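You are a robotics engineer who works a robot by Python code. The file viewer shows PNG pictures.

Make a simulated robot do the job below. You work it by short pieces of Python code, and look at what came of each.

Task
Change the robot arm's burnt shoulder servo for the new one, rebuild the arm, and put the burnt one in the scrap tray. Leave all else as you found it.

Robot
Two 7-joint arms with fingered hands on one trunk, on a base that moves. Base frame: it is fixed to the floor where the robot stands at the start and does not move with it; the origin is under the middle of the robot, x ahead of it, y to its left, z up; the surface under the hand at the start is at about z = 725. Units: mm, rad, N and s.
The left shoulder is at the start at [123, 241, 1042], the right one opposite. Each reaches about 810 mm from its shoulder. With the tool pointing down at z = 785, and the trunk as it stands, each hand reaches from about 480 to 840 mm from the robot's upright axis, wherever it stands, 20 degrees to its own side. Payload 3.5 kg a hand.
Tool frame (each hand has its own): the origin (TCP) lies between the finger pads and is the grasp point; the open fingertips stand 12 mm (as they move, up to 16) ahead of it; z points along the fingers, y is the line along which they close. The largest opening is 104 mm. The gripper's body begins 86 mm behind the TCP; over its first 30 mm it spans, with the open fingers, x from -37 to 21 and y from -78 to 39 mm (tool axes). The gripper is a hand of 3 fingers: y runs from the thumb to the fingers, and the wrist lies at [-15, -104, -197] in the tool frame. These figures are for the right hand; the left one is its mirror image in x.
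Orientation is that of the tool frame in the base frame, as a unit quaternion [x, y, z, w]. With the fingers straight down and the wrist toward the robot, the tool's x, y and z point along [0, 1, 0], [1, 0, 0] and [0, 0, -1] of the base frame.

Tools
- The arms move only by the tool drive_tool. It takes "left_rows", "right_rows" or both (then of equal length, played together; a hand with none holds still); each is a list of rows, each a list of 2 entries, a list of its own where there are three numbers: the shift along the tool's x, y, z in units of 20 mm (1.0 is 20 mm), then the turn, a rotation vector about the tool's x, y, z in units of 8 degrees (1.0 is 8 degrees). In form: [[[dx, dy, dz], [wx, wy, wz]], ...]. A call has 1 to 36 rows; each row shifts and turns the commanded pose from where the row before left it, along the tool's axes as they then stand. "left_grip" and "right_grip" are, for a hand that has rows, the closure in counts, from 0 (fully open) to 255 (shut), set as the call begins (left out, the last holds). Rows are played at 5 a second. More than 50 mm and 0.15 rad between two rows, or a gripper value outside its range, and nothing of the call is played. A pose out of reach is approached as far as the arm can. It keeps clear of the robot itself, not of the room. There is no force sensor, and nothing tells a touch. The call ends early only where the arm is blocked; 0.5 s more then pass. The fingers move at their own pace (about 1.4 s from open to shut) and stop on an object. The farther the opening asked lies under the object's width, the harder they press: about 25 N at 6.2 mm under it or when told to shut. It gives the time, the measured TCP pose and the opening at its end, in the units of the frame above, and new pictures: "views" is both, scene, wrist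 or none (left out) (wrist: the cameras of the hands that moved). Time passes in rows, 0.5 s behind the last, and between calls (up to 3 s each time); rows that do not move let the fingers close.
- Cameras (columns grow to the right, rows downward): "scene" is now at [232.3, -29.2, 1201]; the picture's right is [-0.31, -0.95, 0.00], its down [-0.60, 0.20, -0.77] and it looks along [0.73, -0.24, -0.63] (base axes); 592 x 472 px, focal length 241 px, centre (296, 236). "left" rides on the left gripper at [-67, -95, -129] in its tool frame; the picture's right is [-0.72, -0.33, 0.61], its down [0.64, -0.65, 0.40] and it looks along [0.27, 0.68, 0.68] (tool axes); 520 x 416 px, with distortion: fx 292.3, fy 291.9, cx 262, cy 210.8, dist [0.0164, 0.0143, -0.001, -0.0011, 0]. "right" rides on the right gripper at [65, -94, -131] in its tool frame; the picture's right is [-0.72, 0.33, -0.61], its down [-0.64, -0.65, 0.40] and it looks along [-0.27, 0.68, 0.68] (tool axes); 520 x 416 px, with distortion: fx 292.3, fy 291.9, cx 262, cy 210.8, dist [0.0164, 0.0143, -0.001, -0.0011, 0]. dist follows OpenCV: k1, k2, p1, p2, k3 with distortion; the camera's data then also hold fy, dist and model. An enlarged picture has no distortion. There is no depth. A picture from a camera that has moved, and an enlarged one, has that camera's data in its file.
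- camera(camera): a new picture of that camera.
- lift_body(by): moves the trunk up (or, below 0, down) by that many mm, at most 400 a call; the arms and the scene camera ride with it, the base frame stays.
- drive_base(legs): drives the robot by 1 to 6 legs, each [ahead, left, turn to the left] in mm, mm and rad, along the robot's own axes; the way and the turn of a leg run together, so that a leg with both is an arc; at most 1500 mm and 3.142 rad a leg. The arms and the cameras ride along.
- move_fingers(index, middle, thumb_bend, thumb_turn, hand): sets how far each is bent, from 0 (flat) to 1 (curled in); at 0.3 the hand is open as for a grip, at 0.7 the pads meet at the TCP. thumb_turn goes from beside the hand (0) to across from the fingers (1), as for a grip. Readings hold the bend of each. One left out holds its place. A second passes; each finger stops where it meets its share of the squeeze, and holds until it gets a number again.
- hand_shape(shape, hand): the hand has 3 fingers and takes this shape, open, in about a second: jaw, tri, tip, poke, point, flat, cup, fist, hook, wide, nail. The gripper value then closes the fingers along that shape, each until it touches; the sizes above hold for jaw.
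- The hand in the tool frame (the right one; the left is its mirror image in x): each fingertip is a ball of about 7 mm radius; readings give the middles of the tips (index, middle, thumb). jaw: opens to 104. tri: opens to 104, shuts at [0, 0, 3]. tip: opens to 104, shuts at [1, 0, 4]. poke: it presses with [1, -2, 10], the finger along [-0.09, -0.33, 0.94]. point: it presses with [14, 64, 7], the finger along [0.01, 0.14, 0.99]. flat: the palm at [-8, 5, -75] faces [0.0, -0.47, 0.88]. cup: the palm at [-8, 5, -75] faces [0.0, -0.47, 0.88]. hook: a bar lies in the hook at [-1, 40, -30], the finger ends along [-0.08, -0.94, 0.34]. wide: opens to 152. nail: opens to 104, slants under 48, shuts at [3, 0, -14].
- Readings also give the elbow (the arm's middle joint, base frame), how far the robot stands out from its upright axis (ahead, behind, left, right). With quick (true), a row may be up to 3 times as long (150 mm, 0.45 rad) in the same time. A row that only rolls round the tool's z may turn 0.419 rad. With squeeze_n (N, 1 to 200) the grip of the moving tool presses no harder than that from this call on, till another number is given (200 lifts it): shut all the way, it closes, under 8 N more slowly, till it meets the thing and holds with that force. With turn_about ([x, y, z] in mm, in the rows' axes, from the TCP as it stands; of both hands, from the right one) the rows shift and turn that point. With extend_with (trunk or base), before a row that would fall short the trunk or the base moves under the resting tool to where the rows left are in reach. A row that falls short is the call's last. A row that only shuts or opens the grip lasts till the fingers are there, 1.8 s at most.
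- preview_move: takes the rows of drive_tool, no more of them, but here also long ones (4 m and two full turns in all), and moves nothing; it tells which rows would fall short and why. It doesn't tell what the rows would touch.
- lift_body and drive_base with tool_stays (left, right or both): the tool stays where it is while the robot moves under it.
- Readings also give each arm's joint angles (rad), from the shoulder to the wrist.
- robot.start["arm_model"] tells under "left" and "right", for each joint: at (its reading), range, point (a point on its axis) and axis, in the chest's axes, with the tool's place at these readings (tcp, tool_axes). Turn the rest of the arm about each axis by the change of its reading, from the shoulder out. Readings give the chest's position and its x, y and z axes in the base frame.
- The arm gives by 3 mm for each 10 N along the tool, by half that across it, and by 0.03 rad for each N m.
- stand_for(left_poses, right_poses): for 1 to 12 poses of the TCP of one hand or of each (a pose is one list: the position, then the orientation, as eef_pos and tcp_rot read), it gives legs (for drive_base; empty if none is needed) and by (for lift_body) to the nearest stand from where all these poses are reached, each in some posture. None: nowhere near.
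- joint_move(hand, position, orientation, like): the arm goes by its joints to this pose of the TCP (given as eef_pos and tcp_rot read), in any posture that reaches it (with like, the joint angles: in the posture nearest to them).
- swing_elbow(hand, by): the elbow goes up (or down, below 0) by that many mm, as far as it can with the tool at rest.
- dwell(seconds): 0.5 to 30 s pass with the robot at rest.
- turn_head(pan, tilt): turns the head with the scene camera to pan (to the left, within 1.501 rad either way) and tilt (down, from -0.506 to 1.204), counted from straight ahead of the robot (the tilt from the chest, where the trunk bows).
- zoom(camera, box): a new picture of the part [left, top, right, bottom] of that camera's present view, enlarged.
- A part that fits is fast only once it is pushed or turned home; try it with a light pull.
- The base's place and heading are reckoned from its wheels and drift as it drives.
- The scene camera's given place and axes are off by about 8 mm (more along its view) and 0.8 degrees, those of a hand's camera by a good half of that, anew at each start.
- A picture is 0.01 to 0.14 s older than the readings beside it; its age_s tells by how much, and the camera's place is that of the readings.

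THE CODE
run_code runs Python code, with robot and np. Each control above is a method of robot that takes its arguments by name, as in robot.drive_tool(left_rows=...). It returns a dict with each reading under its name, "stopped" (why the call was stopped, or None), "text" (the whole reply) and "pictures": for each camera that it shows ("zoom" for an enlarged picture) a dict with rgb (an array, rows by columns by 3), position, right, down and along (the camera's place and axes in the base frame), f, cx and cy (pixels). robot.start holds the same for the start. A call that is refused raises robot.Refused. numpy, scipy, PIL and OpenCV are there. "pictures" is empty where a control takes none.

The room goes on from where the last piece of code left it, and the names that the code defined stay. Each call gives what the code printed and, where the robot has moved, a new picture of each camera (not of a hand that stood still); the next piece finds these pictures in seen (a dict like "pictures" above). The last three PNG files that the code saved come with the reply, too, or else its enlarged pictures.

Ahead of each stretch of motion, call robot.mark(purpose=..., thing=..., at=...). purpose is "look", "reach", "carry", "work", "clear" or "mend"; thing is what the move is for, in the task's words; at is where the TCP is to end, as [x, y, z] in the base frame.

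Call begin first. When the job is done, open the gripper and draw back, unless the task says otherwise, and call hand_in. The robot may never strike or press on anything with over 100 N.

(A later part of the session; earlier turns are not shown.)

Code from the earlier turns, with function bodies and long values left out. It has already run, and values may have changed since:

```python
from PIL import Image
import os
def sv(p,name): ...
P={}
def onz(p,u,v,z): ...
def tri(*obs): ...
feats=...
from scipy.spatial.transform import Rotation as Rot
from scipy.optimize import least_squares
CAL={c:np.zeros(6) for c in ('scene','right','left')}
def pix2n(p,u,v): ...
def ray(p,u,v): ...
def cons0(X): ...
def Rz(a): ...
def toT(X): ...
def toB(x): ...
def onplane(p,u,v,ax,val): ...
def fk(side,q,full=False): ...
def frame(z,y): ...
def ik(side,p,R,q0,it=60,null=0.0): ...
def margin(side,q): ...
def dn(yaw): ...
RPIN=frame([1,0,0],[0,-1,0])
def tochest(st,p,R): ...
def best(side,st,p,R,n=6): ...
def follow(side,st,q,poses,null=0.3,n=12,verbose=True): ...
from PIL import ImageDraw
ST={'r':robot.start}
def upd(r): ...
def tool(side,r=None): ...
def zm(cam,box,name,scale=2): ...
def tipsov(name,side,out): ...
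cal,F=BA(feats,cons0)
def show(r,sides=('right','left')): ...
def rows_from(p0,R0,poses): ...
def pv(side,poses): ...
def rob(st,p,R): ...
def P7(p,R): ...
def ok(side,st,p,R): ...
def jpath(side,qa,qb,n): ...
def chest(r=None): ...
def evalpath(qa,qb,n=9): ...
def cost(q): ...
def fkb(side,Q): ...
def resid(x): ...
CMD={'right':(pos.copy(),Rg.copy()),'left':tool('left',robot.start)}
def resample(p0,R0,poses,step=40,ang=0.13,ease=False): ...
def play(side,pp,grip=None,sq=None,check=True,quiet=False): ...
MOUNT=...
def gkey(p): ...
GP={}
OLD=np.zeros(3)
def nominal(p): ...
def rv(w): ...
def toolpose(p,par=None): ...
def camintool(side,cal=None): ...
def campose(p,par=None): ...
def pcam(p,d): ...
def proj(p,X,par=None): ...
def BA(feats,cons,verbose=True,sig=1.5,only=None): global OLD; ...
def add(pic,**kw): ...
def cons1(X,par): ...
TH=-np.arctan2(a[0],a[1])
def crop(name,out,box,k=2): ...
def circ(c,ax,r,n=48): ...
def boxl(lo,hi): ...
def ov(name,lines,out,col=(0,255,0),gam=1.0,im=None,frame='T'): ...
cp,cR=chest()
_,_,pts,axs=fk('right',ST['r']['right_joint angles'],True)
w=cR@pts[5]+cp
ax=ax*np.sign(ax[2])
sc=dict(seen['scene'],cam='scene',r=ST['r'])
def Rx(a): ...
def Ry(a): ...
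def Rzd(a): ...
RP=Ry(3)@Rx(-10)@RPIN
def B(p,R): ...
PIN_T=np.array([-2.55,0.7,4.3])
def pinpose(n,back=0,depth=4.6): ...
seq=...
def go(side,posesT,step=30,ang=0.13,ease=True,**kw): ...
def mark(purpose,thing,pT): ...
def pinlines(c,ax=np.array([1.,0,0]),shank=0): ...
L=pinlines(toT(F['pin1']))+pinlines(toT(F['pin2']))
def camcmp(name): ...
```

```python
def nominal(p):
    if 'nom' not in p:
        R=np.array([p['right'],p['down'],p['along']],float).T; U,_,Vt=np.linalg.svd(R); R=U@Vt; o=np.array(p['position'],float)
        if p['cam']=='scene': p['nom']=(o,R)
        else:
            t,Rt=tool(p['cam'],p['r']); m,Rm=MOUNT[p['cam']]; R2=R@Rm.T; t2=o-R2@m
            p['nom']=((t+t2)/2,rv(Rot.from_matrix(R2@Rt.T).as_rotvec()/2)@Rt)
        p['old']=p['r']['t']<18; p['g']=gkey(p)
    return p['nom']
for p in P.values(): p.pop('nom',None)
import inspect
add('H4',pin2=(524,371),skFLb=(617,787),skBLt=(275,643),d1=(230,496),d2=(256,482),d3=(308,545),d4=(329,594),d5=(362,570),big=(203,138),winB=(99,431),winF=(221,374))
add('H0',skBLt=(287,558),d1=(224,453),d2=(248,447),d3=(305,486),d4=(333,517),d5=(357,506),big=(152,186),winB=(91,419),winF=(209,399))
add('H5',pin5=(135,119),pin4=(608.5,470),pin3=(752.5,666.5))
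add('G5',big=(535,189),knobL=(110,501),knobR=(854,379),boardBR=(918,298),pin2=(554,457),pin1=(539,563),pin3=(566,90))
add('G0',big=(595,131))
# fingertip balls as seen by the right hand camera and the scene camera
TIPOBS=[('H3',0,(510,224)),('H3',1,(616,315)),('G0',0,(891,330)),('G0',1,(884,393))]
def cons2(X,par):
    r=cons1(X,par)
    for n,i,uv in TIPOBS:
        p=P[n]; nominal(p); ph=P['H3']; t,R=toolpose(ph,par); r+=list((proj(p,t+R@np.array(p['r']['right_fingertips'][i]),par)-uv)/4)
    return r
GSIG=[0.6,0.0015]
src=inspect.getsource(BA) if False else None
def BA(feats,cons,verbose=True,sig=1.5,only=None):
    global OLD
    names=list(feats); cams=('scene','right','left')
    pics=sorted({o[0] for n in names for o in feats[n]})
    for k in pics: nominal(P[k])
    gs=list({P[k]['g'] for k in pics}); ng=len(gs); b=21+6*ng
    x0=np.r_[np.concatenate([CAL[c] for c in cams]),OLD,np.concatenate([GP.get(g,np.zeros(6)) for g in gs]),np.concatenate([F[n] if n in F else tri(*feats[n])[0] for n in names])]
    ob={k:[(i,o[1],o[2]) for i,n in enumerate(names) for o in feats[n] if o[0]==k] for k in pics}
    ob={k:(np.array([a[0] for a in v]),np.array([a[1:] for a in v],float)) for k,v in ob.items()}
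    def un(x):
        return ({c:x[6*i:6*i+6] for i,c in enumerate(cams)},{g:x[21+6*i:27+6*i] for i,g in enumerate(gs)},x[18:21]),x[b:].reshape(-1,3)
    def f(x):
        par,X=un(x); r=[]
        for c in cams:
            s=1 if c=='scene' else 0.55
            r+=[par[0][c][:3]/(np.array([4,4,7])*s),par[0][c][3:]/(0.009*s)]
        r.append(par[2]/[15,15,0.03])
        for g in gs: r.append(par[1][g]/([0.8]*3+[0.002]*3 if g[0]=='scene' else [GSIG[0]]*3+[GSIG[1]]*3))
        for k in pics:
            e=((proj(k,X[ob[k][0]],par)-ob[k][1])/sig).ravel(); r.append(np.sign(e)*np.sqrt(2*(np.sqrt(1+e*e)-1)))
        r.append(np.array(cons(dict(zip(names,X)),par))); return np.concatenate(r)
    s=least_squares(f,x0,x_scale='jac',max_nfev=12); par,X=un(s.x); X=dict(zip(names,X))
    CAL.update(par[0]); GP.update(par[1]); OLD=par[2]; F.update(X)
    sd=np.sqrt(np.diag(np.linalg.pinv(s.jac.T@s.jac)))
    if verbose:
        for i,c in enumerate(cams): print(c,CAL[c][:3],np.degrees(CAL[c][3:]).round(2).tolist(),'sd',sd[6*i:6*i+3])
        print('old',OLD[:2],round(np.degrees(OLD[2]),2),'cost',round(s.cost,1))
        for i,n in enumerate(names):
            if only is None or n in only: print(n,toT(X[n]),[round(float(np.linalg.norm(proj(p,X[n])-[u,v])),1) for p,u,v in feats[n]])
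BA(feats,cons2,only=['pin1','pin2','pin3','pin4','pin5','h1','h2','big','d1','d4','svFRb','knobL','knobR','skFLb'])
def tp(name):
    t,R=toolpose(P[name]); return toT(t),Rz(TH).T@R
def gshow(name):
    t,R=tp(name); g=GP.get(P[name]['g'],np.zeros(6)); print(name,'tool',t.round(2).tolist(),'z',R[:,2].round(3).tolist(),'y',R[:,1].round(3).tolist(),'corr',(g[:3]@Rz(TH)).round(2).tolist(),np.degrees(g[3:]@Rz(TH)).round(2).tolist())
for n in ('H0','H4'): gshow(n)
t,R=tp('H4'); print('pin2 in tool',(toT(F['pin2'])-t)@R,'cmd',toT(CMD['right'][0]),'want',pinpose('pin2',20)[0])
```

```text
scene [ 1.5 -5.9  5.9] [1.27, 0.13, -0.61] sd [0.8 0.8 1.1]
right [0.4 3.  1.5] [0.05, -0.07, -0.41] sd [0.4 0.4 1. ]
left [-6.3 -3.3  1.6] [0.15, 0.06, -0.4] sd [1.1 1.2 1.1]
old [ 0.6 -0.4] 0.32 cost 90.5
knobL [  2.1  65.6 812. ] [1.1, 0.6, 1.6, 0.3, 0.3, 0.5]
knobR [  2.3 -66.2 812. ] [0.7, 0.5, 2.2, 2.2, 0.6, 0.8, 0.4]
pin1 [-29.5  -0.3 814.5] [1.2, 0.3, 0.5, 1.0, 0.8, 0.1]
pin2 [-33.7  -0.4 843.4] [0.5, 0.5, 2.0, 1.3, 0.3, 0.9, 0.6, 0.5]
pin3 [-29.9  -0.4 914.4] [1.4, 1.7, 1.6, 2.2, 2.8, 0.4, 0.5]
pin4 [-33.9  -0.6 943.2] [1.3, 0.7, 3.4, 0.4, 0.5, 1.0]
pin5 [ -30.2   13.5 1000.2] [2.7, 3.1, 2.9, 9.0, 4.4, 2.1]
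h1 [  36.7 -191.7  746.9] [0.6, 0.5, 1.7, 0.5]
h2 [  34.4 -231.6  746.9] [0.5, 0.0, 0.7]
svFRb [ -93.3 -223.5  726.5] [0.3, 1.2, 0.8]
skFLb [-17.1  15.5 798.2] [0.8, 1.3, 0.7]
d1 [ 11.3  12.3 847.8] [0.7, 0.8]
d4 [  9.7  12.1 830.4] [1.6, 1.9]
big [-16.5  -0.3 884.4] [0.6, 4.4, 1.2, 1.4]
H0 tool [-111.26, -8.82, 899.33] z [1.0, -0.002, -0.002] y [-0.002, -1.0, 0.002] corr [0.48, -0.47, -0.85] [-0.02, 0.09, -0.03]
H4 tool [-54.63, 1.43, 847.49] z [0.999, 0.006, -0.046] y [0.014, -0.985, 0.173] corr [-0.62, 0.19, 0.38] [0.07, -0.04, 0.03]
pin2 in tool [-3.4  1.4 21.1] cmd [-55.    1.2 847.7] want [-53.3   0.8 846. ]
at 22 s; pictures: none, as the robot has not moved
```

```python
TC=(F['knobL']+F['knobR'])/2; TC[2]=0
a=(F['boardFL']-F['boardFR'])+(F['boardBL']-F['boardBR'])+(F['knobL']-F['knobR']); TH=-np.arctan2(a[0],a[1]); print(TC,np.degrees(TH))
for n in ('pin1','pin2'): print(toT(F[n]))
def tip(n=None): pass
p2,_=pinpose('pin2'); off=np.array([-0.4,-0.2,0.2])
r=go('right',[(pinpose('pin2',12)[0]+off,RP),(p2+off,RP)],step=8)
zm('right',[170,190,320,310],'H6'); zm('scene',[270,230,350,294],'G6')
L=pinlines(toT(F['pin2']))
ov('H6',L,'o1.png',gam=0.7); os.remove('H6.png')
```

```text
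[789.4   8.8   0. ] -24.4789655502837
[-31.6   0.1 814.5]
[-35.9  -0.1 843.4]
t 23.8 stopped None base [295.7, 389.7, -0.515] chest [385.5, 339.0, 1047.9]
right T [-34.5   1.7 846.3] z [0.999, 0.006, -0.047] y [0.014, -0.985, 0.174] w 32.3 tips [[6.2, 21.7, 4.7], [-10.9, 23.2, 3.2], [0.2, -24.3, 3.2]] 
   q [0.606, 0.073, -0.969, 1.791, -1.323, -1.562, 2.646] elbow [-397.9 -117.1  762.3]
   rows 5 meas-cmd (T axes) [1.35, 0.85, 0.09] deg [-0.03, -0.33, 0.32]
at 24 s; pictures: scene, right, G6.png, o1.png
```

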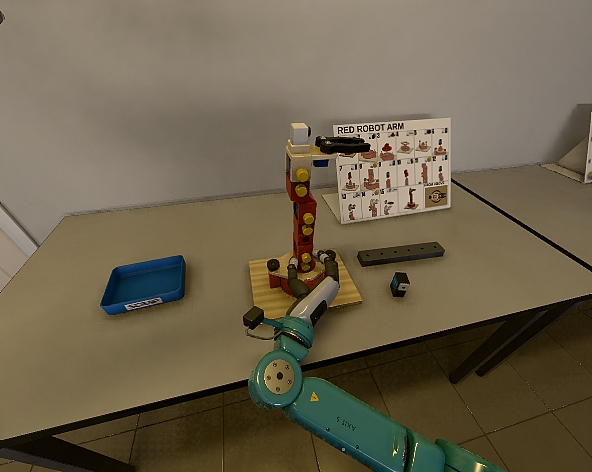

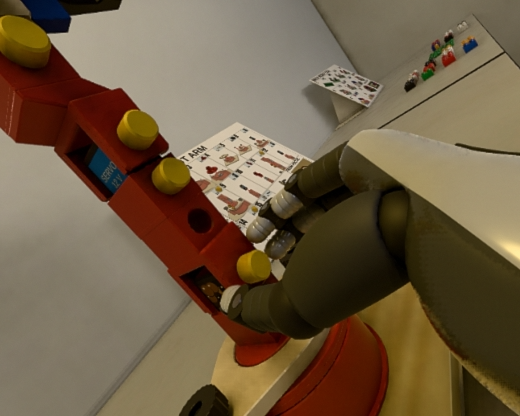

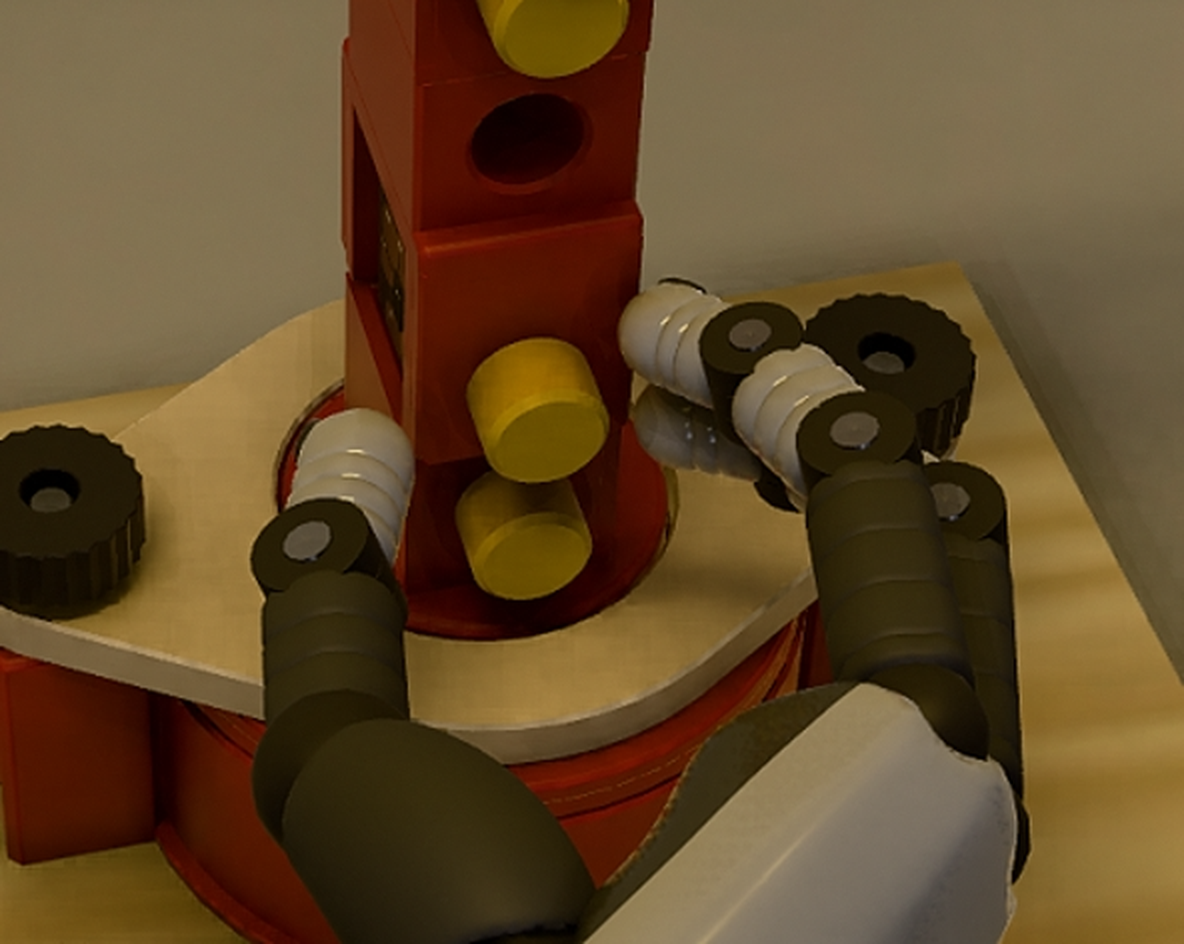

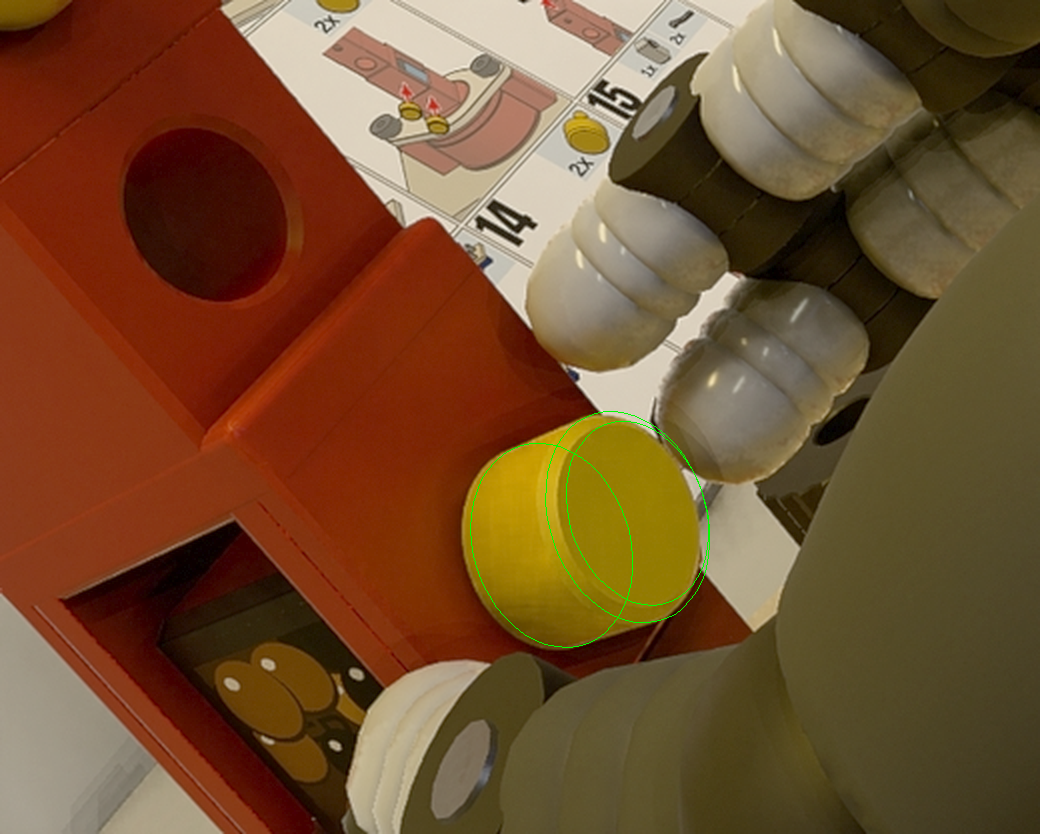

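```python
def pnp(obs,pts=None,sig=1.5):
    # obs: list of (pic,name,u,v), all of one hand pose; refines that pose with the scene points fixed
    g=None
    for o in obs: nominal(P[o[0]]); g=P[o[0]]['g']
    S=F if pts is None else pts
    def f(x):
        par=(CAL,{g:x},OLD); return np.r_[x/([0.8]*3+[0.0015]*3),np.concatenate([(proj(p,S[n],par)-[u,v])/sig for p,n,u,v in obs])]
    s=least_squares(f,np.zeros(6),loss='soft_l1',x_scale=[1,1,1,.002,.002,.002]); GP[g]=s.x
    print('pnp res',[round(float(np.linalg.norm(proj(p,S[n])-[u,v])),1) for p,n,u,v in obs]); gshow(obs[0][0])
def ob(pic,**kw): return [(pic,k,u,v) for k,(u,v) in kw.items()]
o=dict(pin2=(628,516),big=(205,214),d1=(232,684),d2=(267,664),d3=(336,746),winB=(62,599),winF=(231,516))
pnp(ob('H6',**o)); add('H6',**o)
t,R=tp('H6'); e=(toT(F['pin2'])+[4.6,0,0]-t)@R-PIN_T; print('pin axis point minus wanted, tool axes',e.round(2).tolist())
def hold(side,n=1,**kw): return play(side,[CMD[side]]*n,check=False,**kw)
if np.abs(e).max()<1.0:
    r=hold('right',grip=255,sq=22)
    zm('right',[170,190,320,310],'H7')
```

```text
pnp res [0.9, 1.0, 0.8, 0.8, 1.8, 1.1, 2.5]
H6 tool [-35.48, 1.57, 845.81] z [0.999, 0.006, -0.047] y [0.014, -0.985, 0.174] corr [-0.89, -0.44, -0.31] [0.01, -0.03, 0.02]
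pin axis point minus wanted, tool axes [0.08, 0.55, -0.01]
t 25.3 stopped None base [295.7, 389.7, -0.514] chest [385.6, 339.0, 1047.9]
right T [-34.6   1.9 845.9] z [0.999, 0.006, -0.047] y [0.014, -0.985, 0.174] w 16.9 tips [[5.8, 14.9, 3.1], [-12.2, 15.0, 3.7], [0.8, -8.0, 0.8]] 
   q [0.604, 0.073, -0.969, 1.791, -1.323, -1.562, 2.644] elbow [-397.9 -117.1  762.3]
   rows 1 meas-cmd (T axes) [1.27, 1.04, -0.31] deg [-0.03, -0.33, 0.32]
at 25 s; pictures: scene, right, H7.png
```

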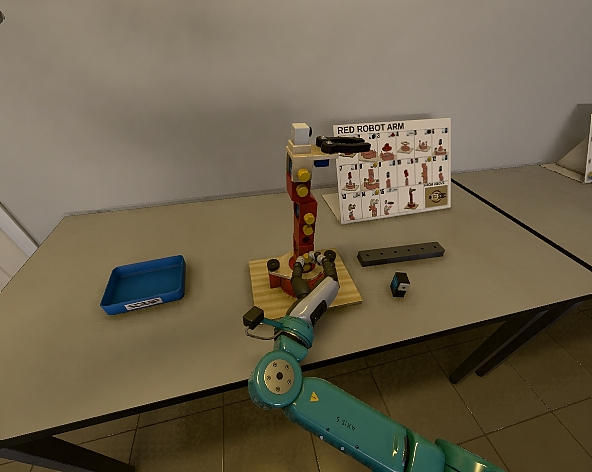

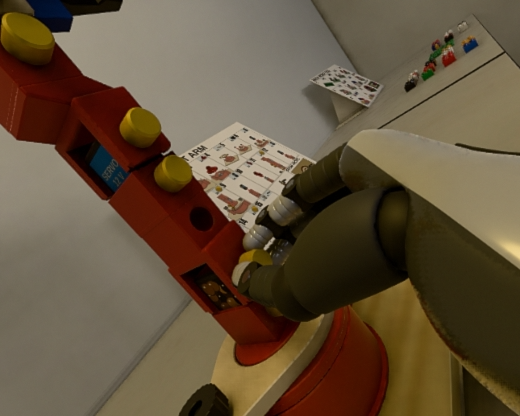

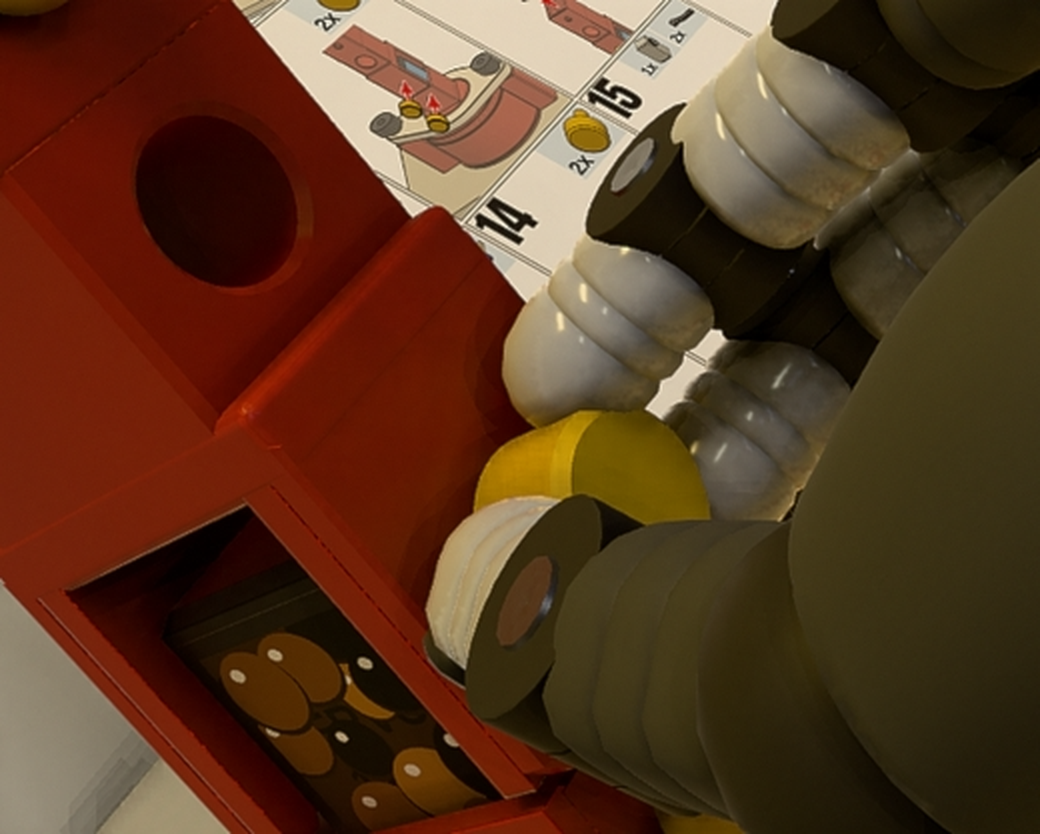

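```python
print(ST['r']['right_bend'])
zm('scene',[270,230,350,294],'G7'); tipsov('G7','right','o1.png'); crop('o1.png','o1.png',(250,200,950,700),2); os.remove('G7.png')
zm('scene',[265,115,385,211],'G8')
a=np.asarray(P['G1']['im'].convert('L'),float); b=np.asarray(P['G8']['im'].convert('L'),float)
Image.fromarray(np.dstack([a,b,b]).astype(np.uint8)).save('o2.png'); os.remove('G8.png')
import cv2
def track(A,Bn,uv,h=25,s=60,pred=None):
    a=np.asarray(P[A]['im'],np.float32); b=np.asarray(P[Bn]['im'],np.float32); u,v=map(int,uv); pu,pv_=(u,v) if pred is None else map(int,pred)
    x0,y0=max(0,pu-h-s),max(0,pv_-h-s)
    m=cv2.matchTemplate(b[y0:pv_+h+s+1,x0:pu+h+s+1],a[v-h:v+h+1,u-h:u+h+1],cv2.TM_CCOEFF_NORMED)
    j,i=np.unravel_index(m.argmax(),m.shape); du=dv=0
    if 0<i<m.shape[1]-1: du=0.5*(m[j,i-1]-m[j,i+1])/(m[j,i-1]-2*m[j,i]+m[j,i+1])
    if 0<j<m.shape[0]-1: dv=0.5*(m[j-1,i]-m[j+1,i])/(m[j-1,i]-2*m[j,i]+m[j+1,i])
    return np.array([x0+i+du+h-u,y0+j+dv+h-v]).round(1),round(float(m.max()),2)
for uv in [(620,270),(375,615),(900,130)]: print(uv,track('G1','G8',uv,h=50))
for uv in [(50,490),(955,270),(530,140),(430,240),(540,590),(60,840)]: print(uv,track('G6','G7',uv,h=40))
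```

```text
[0.66, 0.64, 0.64, 1.0]
[5.8, 14.9, 3.1] [623.3 347. ]
[-12.2, 15.0, 3.7] [639.  434.1]
[0.8, -8.0, 0.8] [475.7 430.6]
(620, 270) (array([14.3, -1.9]), 0.95)
(375, 615) (array([18.1,  0. ]), 0.99)
(900, 130) (array([ 3.1, -1. ]), 0.97)
(50, 490) (array([ 1. , -0.1]), 0.99)
(955, 270) (array([1. , 0.1]), 0.99)
(530, 140) (array([8.9, 2.1]), 0.98)
(430, 240) (array([7.3, 3.6]), 0.91)
(540, 590) (array([5.4, 1.2]), 0.97)
(60, 840) (array([0.9, 0.1]), 1.0)
at 25 s; pictures: o1.png, o2.png
```

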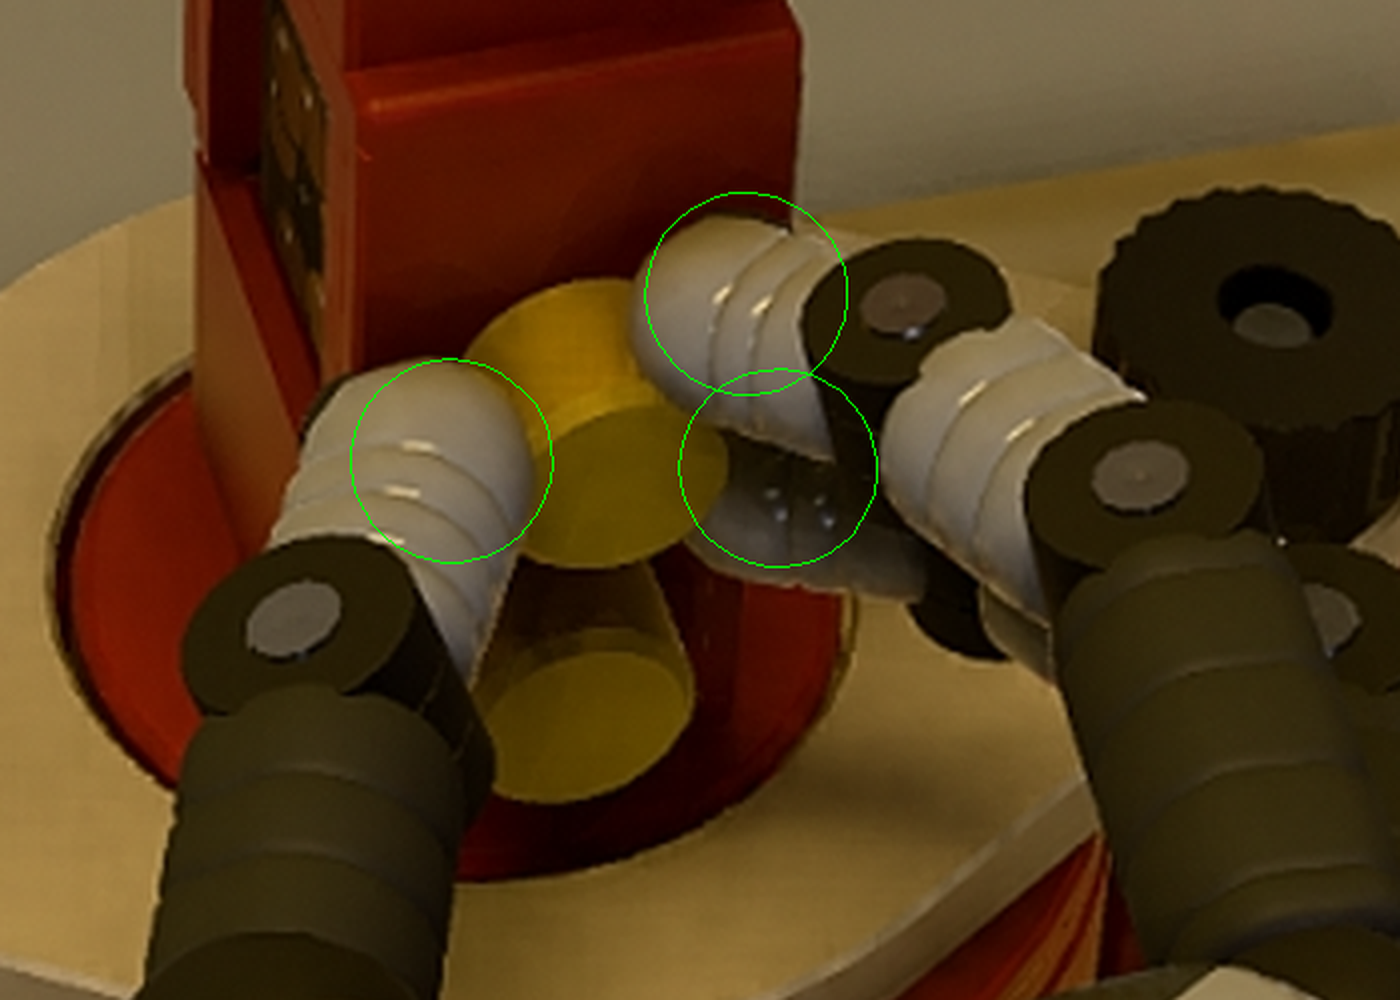

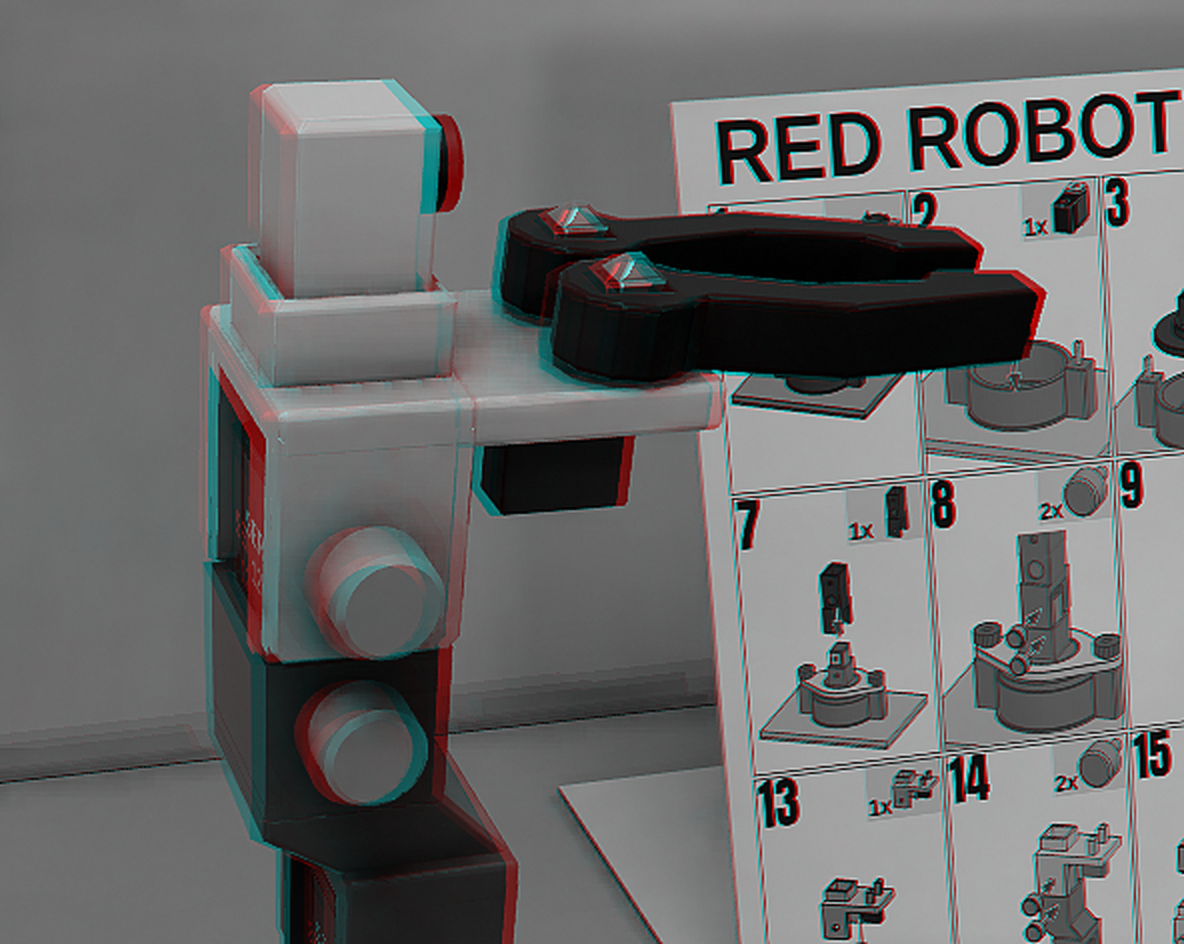

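```python
def cT(side): return toT(CMD[side][0]),Rz(TH).T@CMD[side][1]
c,Rc=cT('right'); c=c+[0,1.3,0]; PIN2_CMD=(c.copy(),Rc.copy())
mark('work','upper shoulder pin',c+[-30,0,0])
pp=[B(c+[-d,0,0],Rc) for d in (0,1.5,3.5,6,9,13,18,24,30)]
r=play('right',pp)
zm('right',[150,200,300,320],'H8'); zm('scene',[270,230,350,294],'G9')
for uv in [(50,490),(955,270),(530,140),(430,240),(540,590),(60,840)]: print(uv,track('G6','G9',uv,h=40))
```

```text
t 27.6 stopped None base [295.7, 389.7, -0.514] chest [385.3, 339.1, 1048.3]
right T [-64.5   2.9 846. ] z [0.999, 0.003, -0.051] y [0.012, -0.985, 0.174] w 14.8 tips [[6.1, 14.0, 2.2], [-11.7, 13.8, 3.5], [0.5, -10.7, 2.4]] 
   q [0.55, 0.103, -1.014, 1.88, -1.365, -1.611, 2.62] elbow [-416.  -121.6  757.1]
   rows 9 meas-cmd (T axes) [1.37, 0.74, -0.21] deg [-0.01, -0.08, 0.2]
(50, 490) (array([0.4, 0.6]), 0.98)
(955, 270) (array([0.1, 1. ]), 0.99)
(530, 140) (array([-0.2,  4.7]), 0.98)
(430, 240) (array([0.4, 4.2]), 0.97)
(540, 590) (array([ 50.4, -24.8]), 0.72)
(60, 840) (array([1.8, 0.1]), 1.0)
at 28 s; pictures: scene, right, H8.png, G9.png
```

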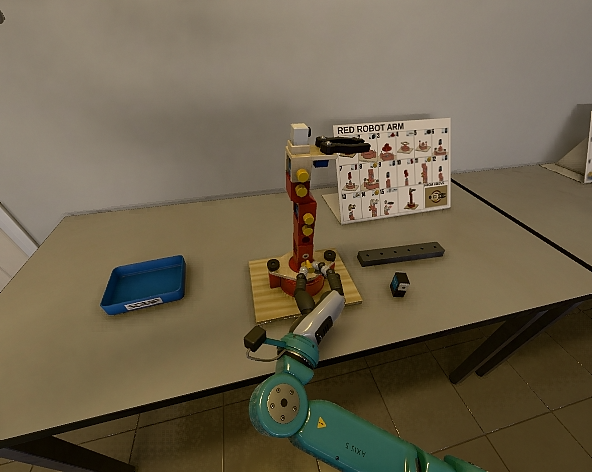

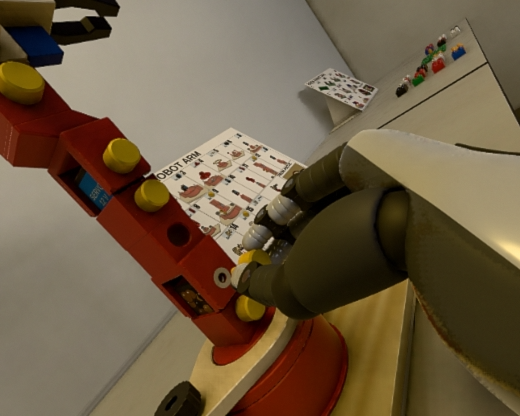

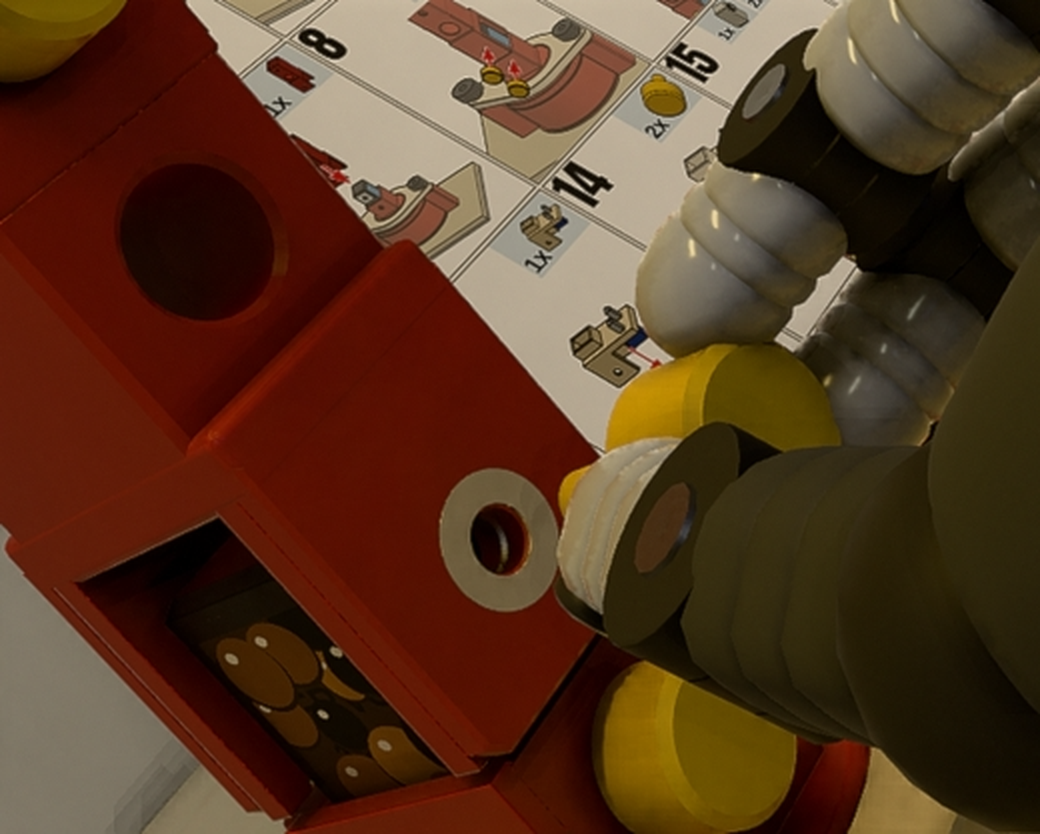

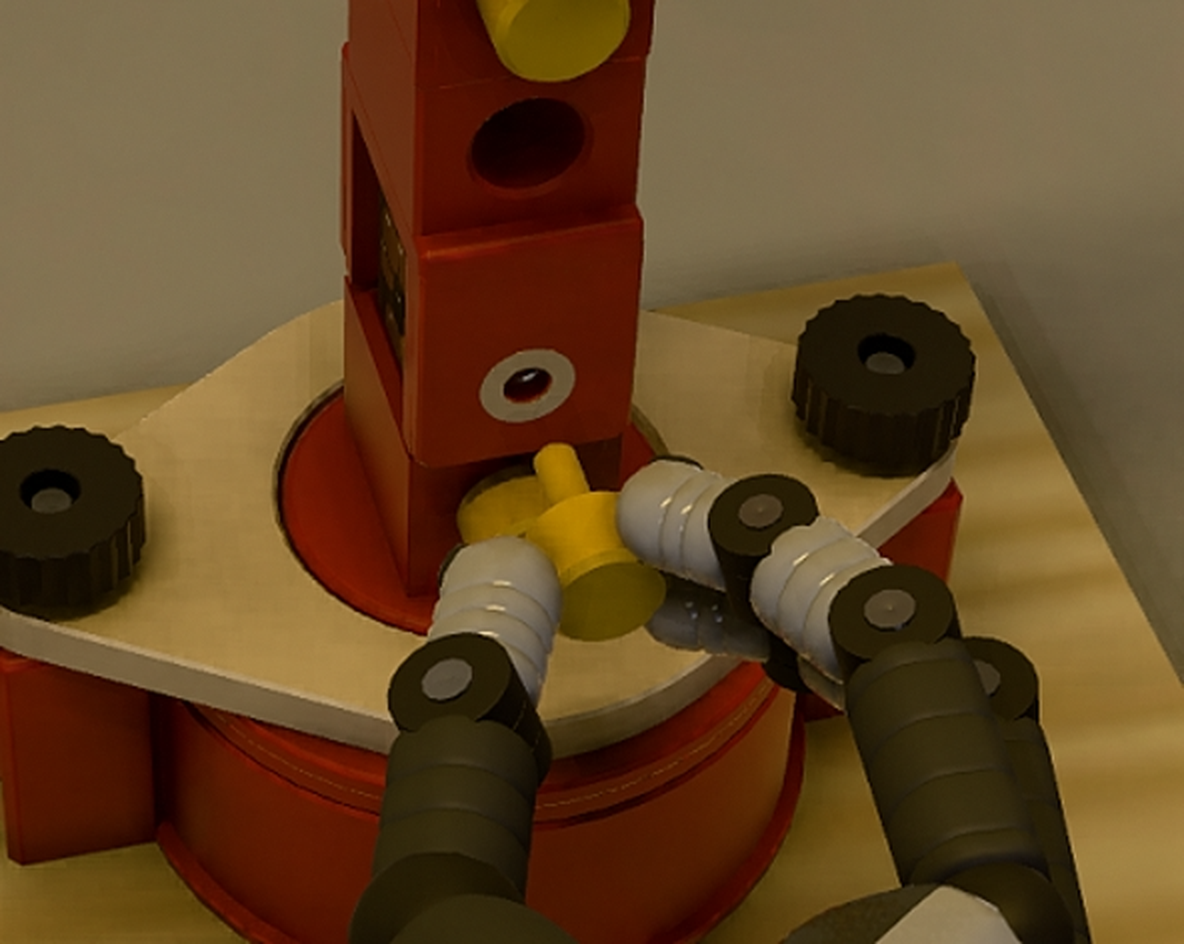

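```python
pnp(ob('H8',d1=(231,659),d2=(261,642),d3=(323,715),d4=(352,773),d5=(386,746),skBLt=(287,828)))
pnp(ob('G9',knobL=(50,489),knobR=(886,354),boardBR=(958,263)))
print('hole2',toT(tri(('H8',499,539),('G9',528,385))[0]),tri(('H8',499,539),('G9',528,385))[1])
RS=3.0; LS=15.0; HL=11.6
def toolray(pic,u,v,hand):
    p=P[pic]
    if p['cam']!='scene' and p['cam']==P[hand]['cam']:
        m,Rm=camintool(p['cam']); d=Rm@np.r_[pix2n(p,u,v),1]; return m,d/np.linalg.norm(d)
    o,d=ray(p,u,v); t,R=toolpose(P[hand]); return (o-t)@R,d@R
def fitpin(obs,hand,x0=(-3,2,0,0,0),free=False,prior=None):
    rays=[(k,*toolray(pic,u,v,hand)) for pic,k,pts in obs for u,v in pts]
    def f(x):
        c=x[:3]; a=np.array([x[3],x[4],1]); a/=np.linalg.norm(a); rs,ls=(x[5],x[6]) if free else (RS,LS); r=[]
        for k,o,d in rays:
            if k in('head','shank'):
                n=np.cross(d,a); r.append(abs((o-c)@n)/np.linalg.norm(n)-(9 if k=='head' else rs))
            else:
                s,rr={'face':(0,7.8),'cham':(1.2,9),'base':(HL,9),'tip':(HL+ls,rs-1.0),'tip0':(HL+ls-1.0,rs)}[k]
                C=circ(c+s*a,a,rr,180)-o; C=C-np.outer(C@d,d); D=np.linalg.norm(C,axis=1); i=D[:-1].argmin()
                t=C[i+1]-C[i-1 if i else -2]; n=np.cross(t,d); r.append(C[i]@n/np.linalg.norm(n))
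        r=np.array(r)/0.15
        return np.r_[r,(x[:5]-np.array(x0))/([3,3,3,.2,.2] if prior is None else prior)]
    s=least_squares(f,np.r_[x0,[RS,LS]] if free else np.array(x0,float),loss='soft_l1',diff_step=None); x=s.x
    a=np.array([x[3],x[4],1]); a/=np.linalg.norm(a)
    sd=np.sqrt(np.diag(np.linalg.pinv(s.jac.T@s.jac)))
    print('pin c',x[:3].round(2).tolist(),'axis',a.round(3).tolist(),x[5:].round(2).tolist(),'tip',(x[:3]+a*(HL+LS)).round(2).tolist(),'sd',sd.round(2).tolist(),'\nres',(s.fun[:-5]*0.15).round(2).tolist())
    return x[:3],a,x
def pinov(c,a,hand,pics):
    t,R=toolpose(P[hand]); L=[circ(c,a,7.8),circ(c+1.2*a,a,9),circ(c+HL*a,a,9),circ(c+HL*a,a,RS),circ(c+(HL+LS-1)*a,a,RS),circ(c+(HL+LS)*a,a,RS-1)]
    ims=[]
    for n in pics:
        im=ov(n,[l@R.T+t for l in L],None,frame='B',gam=0.7,col=(0,255,255)); u,v=proj(n,t+R@(c+10*a)); h=200 if P[n]['cam']!='scene' else 150
        ims.append(im.crop((int(u-h),int(v-h),int(u+h),int(v+h))).resize((600,600),Image.LANCZOS))
    o=Image.new('RGB',(600*len(ims),600)); [o.paste(m,(600*i,0)) for i,m in enumerate(ims)]; o.save('o1.png')
obs=[('H8','face',[(703,420),(705,390),(716,360)]),('H8','cham',[(683,420),(686,385),(838,440),(828,398),(805,365)]),('H8','base',[(607,440),(612,412),(630,385)]),('H8','head',[(665,364)]),('H8','shank',[(580,468)]),
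     ('G9','face',[(610,563),(610,638),(575,576)]),('G9','cham',[(665,588)]),('G9','base',[(590,492),(545,510)]),('G9','shank',[(538,474),(548,500),(578,461),(588,487)]),('G9','tip',[(553,444)])]
c,a,x=fitpin(obs,'H8',free=True); RS,LS=x[5],x[6]; pinov(c,a,'H8',['H8','G9'])
```

```text
pnp res [1.2, 0.6, 0.9, 1.5, 1.7, 2.2]
H8 tool [-64.96, 2.71, 846.0] z [0.999, 0.004, -0.05] y [0.013, -0.985, 0.174] corr [-0.15, -0.69, 0.18] [0.01, 0.0, -0.0]
pnp res [1.0, 0.5, 0.5]
G9 tool [-375.9, 108.73, 1198.28] z [0.73, -0.177, -0.66] y [-0.641, 0.154, -0.752] corr [-0.13, 0.1, 0.08] [-0.04, -0.01, 0.03]
hole2 [-24.6   0.1 843.7] [0.4, 0.4]
pin c [-2.47, 1.4, -1.68] axis [0.065, 0.043, 0.997] [2.87, 15.72] tip [-0.75, 2.55, 24.84] sd [0.16, 0.17, 0.22, 0.01, 0.01, 0.09, 0.32] 
res [0.06, -0.18, -0.59, 0.12, -0.14, 0.58, 0.31, 0.3, 0.01, -0.09, 0.05, -0.04, -0.08, 0.1, -0.06, 0.34, -0.01, 0.08, 0.38, 0.04, -0.17, 0.03, 0.19, 0.0]
at 28 s; pictures: o1.png
```

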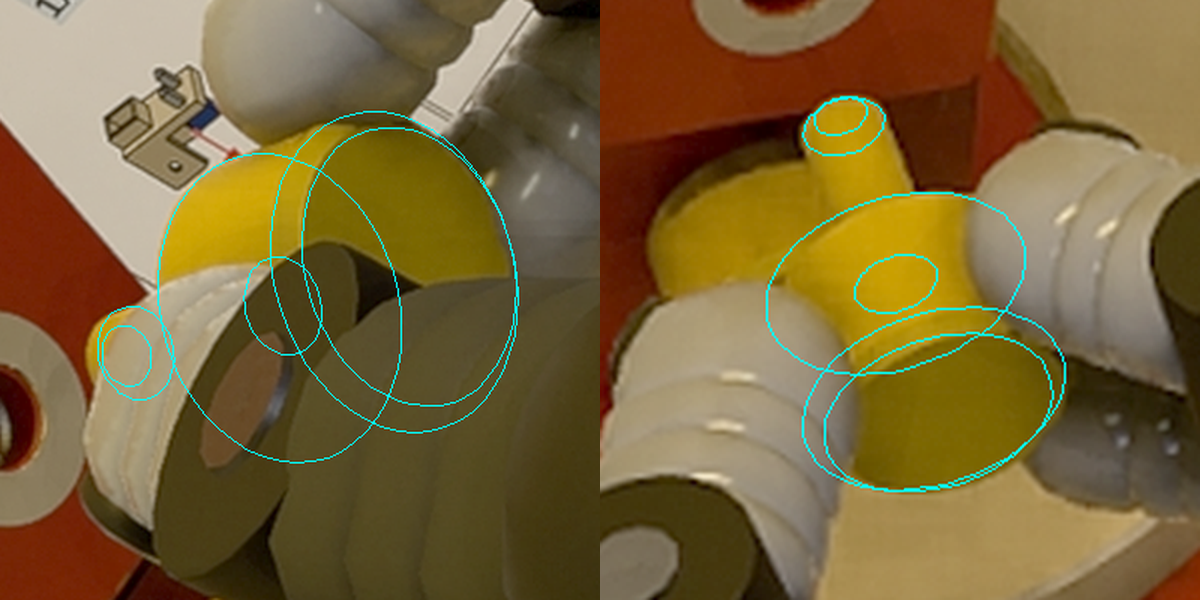

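```python
PD=dict(RH=9.0,HL=11.8,CH=1.1,RS=2.9,LS=15.0,CT=1.0)
def ymask(pic):
    a=np.asarray(P[pic]['im'],np.float32)+1e-3; a=cv2.GaussianBlur(a,(0,0),1.0); R_,G_,B_=a[...,0],a[...,1],a[...,2]
    return ((G_/(R_+2)>0.56)&(B_/(G_+2)<0.30)&(G_>30)).astype(np.uint8)
def pinsil(c,a,D):
    h=np.vstack([circ(c,a,D['RH']-D['CH']),circ(c+D['CH']*a,a,D['RH']),circ(c+D['HL']*a,a,D['RH'])])
    e=D['HL']+D['LS']; s=np.vstack([circ(c+D['HL']*a,a,D['RS']),circ(c+(e-D['CT'])*a,a,D['RS']),circ(c+e*a,a,D['RS']-D['CT'])])
    return h,s
def tproj(pic,X,hand):
    p=P[pic]
    if p['cam']==P[hand]['cam']:
        m,Rm=camintool(p['cam']); return pcam(p,(X-m)@Rm)
    t,R=toolpose(P[hand]); return proj(p,X@R.T+t)
def sdpoly(uv,pts):
    from scipy.spatial import ConvexHull
    eq=ConvexHull(uv).equations; return (pts@eq[:,:2].T+eq[:,2]).max(1)
def fitpin2(pics,hand,x0,free=(),shank=True,faces=(),near=14,prior=(3,3,3,.15,.15),excl={},show=True):
    def un(x):
        a=np.array([x[3],x[4],1]); a/=np.linalg.norm(a); D=dict(PD); D.update(zip(free,x[5:])); return x[:3],a,D
    def sd(pic,x,pts):
        h,s=pinsil(*un(x)); d=sdpoly(tproj(pic,h,hand),pts)
        return np.minimum(d,sdpoly(tproj(pic,s,hand),pts)) if shank else d
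    x=np.r_[x0,[PD[k] for k in free]].astype(float); xp=x.copy(); allp={}
    for pic in pics:
        cs,_=cv2.findContours(ymask(pic),cv2.RETR_LIST,cv2.CHAIN_APPROX_NONE); pts=np.vstack([c[:,0] for c in cs if len(c)>30]).astype(float)[::2]
        for (x0_,y0_,x1_,y1_) in excl.get(pic,[]): pts=pts[~((pts[:,0]>x0_)&(pts[:,0]<x1_)&(pts[:,1]>y0_)&(pts[:,1]<y1_))]
        allp[pic]=pts
    for nr,sc in ((near,4),(near*0.6,2),(5,1.2)):
        use={pic:pts[np.abs(sd(pic,x,pts))<nr] for pic,pts in allp.items()}
        def f(x):
            r=[]
            for pic in pics:
                e=(sd(pic,x,use[pic])+0.5)/sc; r.append(0.4*np.sign(e)*np.sqrt(np.log1p(e*e)))
            c,a,D=un(x)
            for pic,pts in faces: r.append(sdpoly(tproj(pic,circ(c,a,D['RH']-D['CH']),hand),np.array(pts,float))/2)
            return np.concatenate(r+[(x[:5]-xp[:5])/prior,(x[5:]-xp[5:])/1.0])
        s=least_squares(f,x,x_scale=np.r_[1,1,1,.05,.05,np.ones(len(free))],max_nfev=30); x=s.x
    c,a,D=un(x); sdv=np.sqrt(np.diag(np.linalg.pinv(s.jac.T@s.jac)))
    print('pin c',c.round(2).tolist(),'axis',a.round(3).tolist(),'tip',(c+a*(D['HL']+D['LS'])).round(2).tolist(),{k:round(float(D[k]),2) for k in free},'sd',sdv.round(2).tolist())
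    if show:
        ims=[]
        for n in pics:
            im=Image.fromarray((255*(np.asarray(P[n]['im'])/255.)**0.7).astype(np.uint8)); u,v=tproj(n,c+10*a,hand); h=200 if P[n]['cam']!='scene' else 150; k=300/h
            o=np.array([int(u-h),int(v-h)]); im=im.crop((o[0],o[1],o[0]+2*h,o[1]+2*h)).resize((600,600),Image.LANCZOS); d=ImageDraw.Draw(im)
            e=D['HL']+D['LS']
            for s_,r_ in ((0,D['RH']-D['CH']),(D['CH'],D['RH']),(D['HL'],D['RH']))+(((D['HL'],D['RS']),(e-D['CT'],D['RS']),(e,D['RS']-D['CT'])) if shank else ()):
                d.line([tuple((q-o+0.5)*k-0.5) for q in tproj(n,circ(c+s_*a,a,r_),hand)],fill=(0,255,255))
            for q in use[n]: d.point(tuple((q-o+0.5)*k-0.5),fill=(255,0,255))
            ims.append(im)
        o=Image.new('RGB',(600*len(ims),600)); [o.paste(m,(600*i,0)) for i,m in enumerate(ims)]; o.save(show if isinstance(show,str) else 'o1.png')
    return c,a,D
pnp(ob('G6',knobL=(50,489),knobR=(886,353),boardBR=(958,262)))
t,R=tp('H6'); c0=(toT(F['pin2'])-t)@R; a0=np.array([1,0,0])@R
c,a,D=fitpin2(['H6','G6'],'H6',np.r_[c0,a0[:2]/a0[2]],free=('RH','HL','CH'),shank=False,prior=(1,1,1,.01,.01),faces=[('H6',[(556,490),(562,455),(575,570),(640,606)]),('G6',[(550,411),(500,450),(545,480)])],show='o2.png')
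PD.update({k:D[k] for k in ('RH','HL','CH')})
c,a,D=fitpin2(['H8','G9'],'H8',[-2.7,1.6,-0.8,.06,.03],free=('RS','LS'),faces=[('H8',[(703,420),(705,390)]),('G9',[(610,563),(575,576)])],excl={'G9':[(440,460,533,560)]})
```

```text
pnp res [0.8, 0.4, 0.4]
G6 tool [-375.67, 108.69, 1197.99] z [0.73, -0.177, -0.66] y [-0.641, 0.155, -0.752] corr [-0.16, 0.16, 0.19] [-0.02, -0.01, 0.02]
pin c [-2.59, 1.09, -0.61] axis [0.047, 0.016, 0.999] tip [-1.34, 1.51, 25.8] {'RH': 8.99, 'HL': 11.44, 'CH': 1.3} sd [0.06, 0.07, 0.11, 0.01, 0.01, 0.03, 0.09, 0.08]
pin c [-2.31, 1.56, -1.67] axis [0.048, 0.009, 0.999] tip [-1.01, 1.79, 25.39] {'RS': 3.67, 'LS': 15.65} sd [0.09, 0.13, 0.12, 0.01, 0.01, 0.1, 0.23]
at 28 s; pictures: o2.png, o1.png
```

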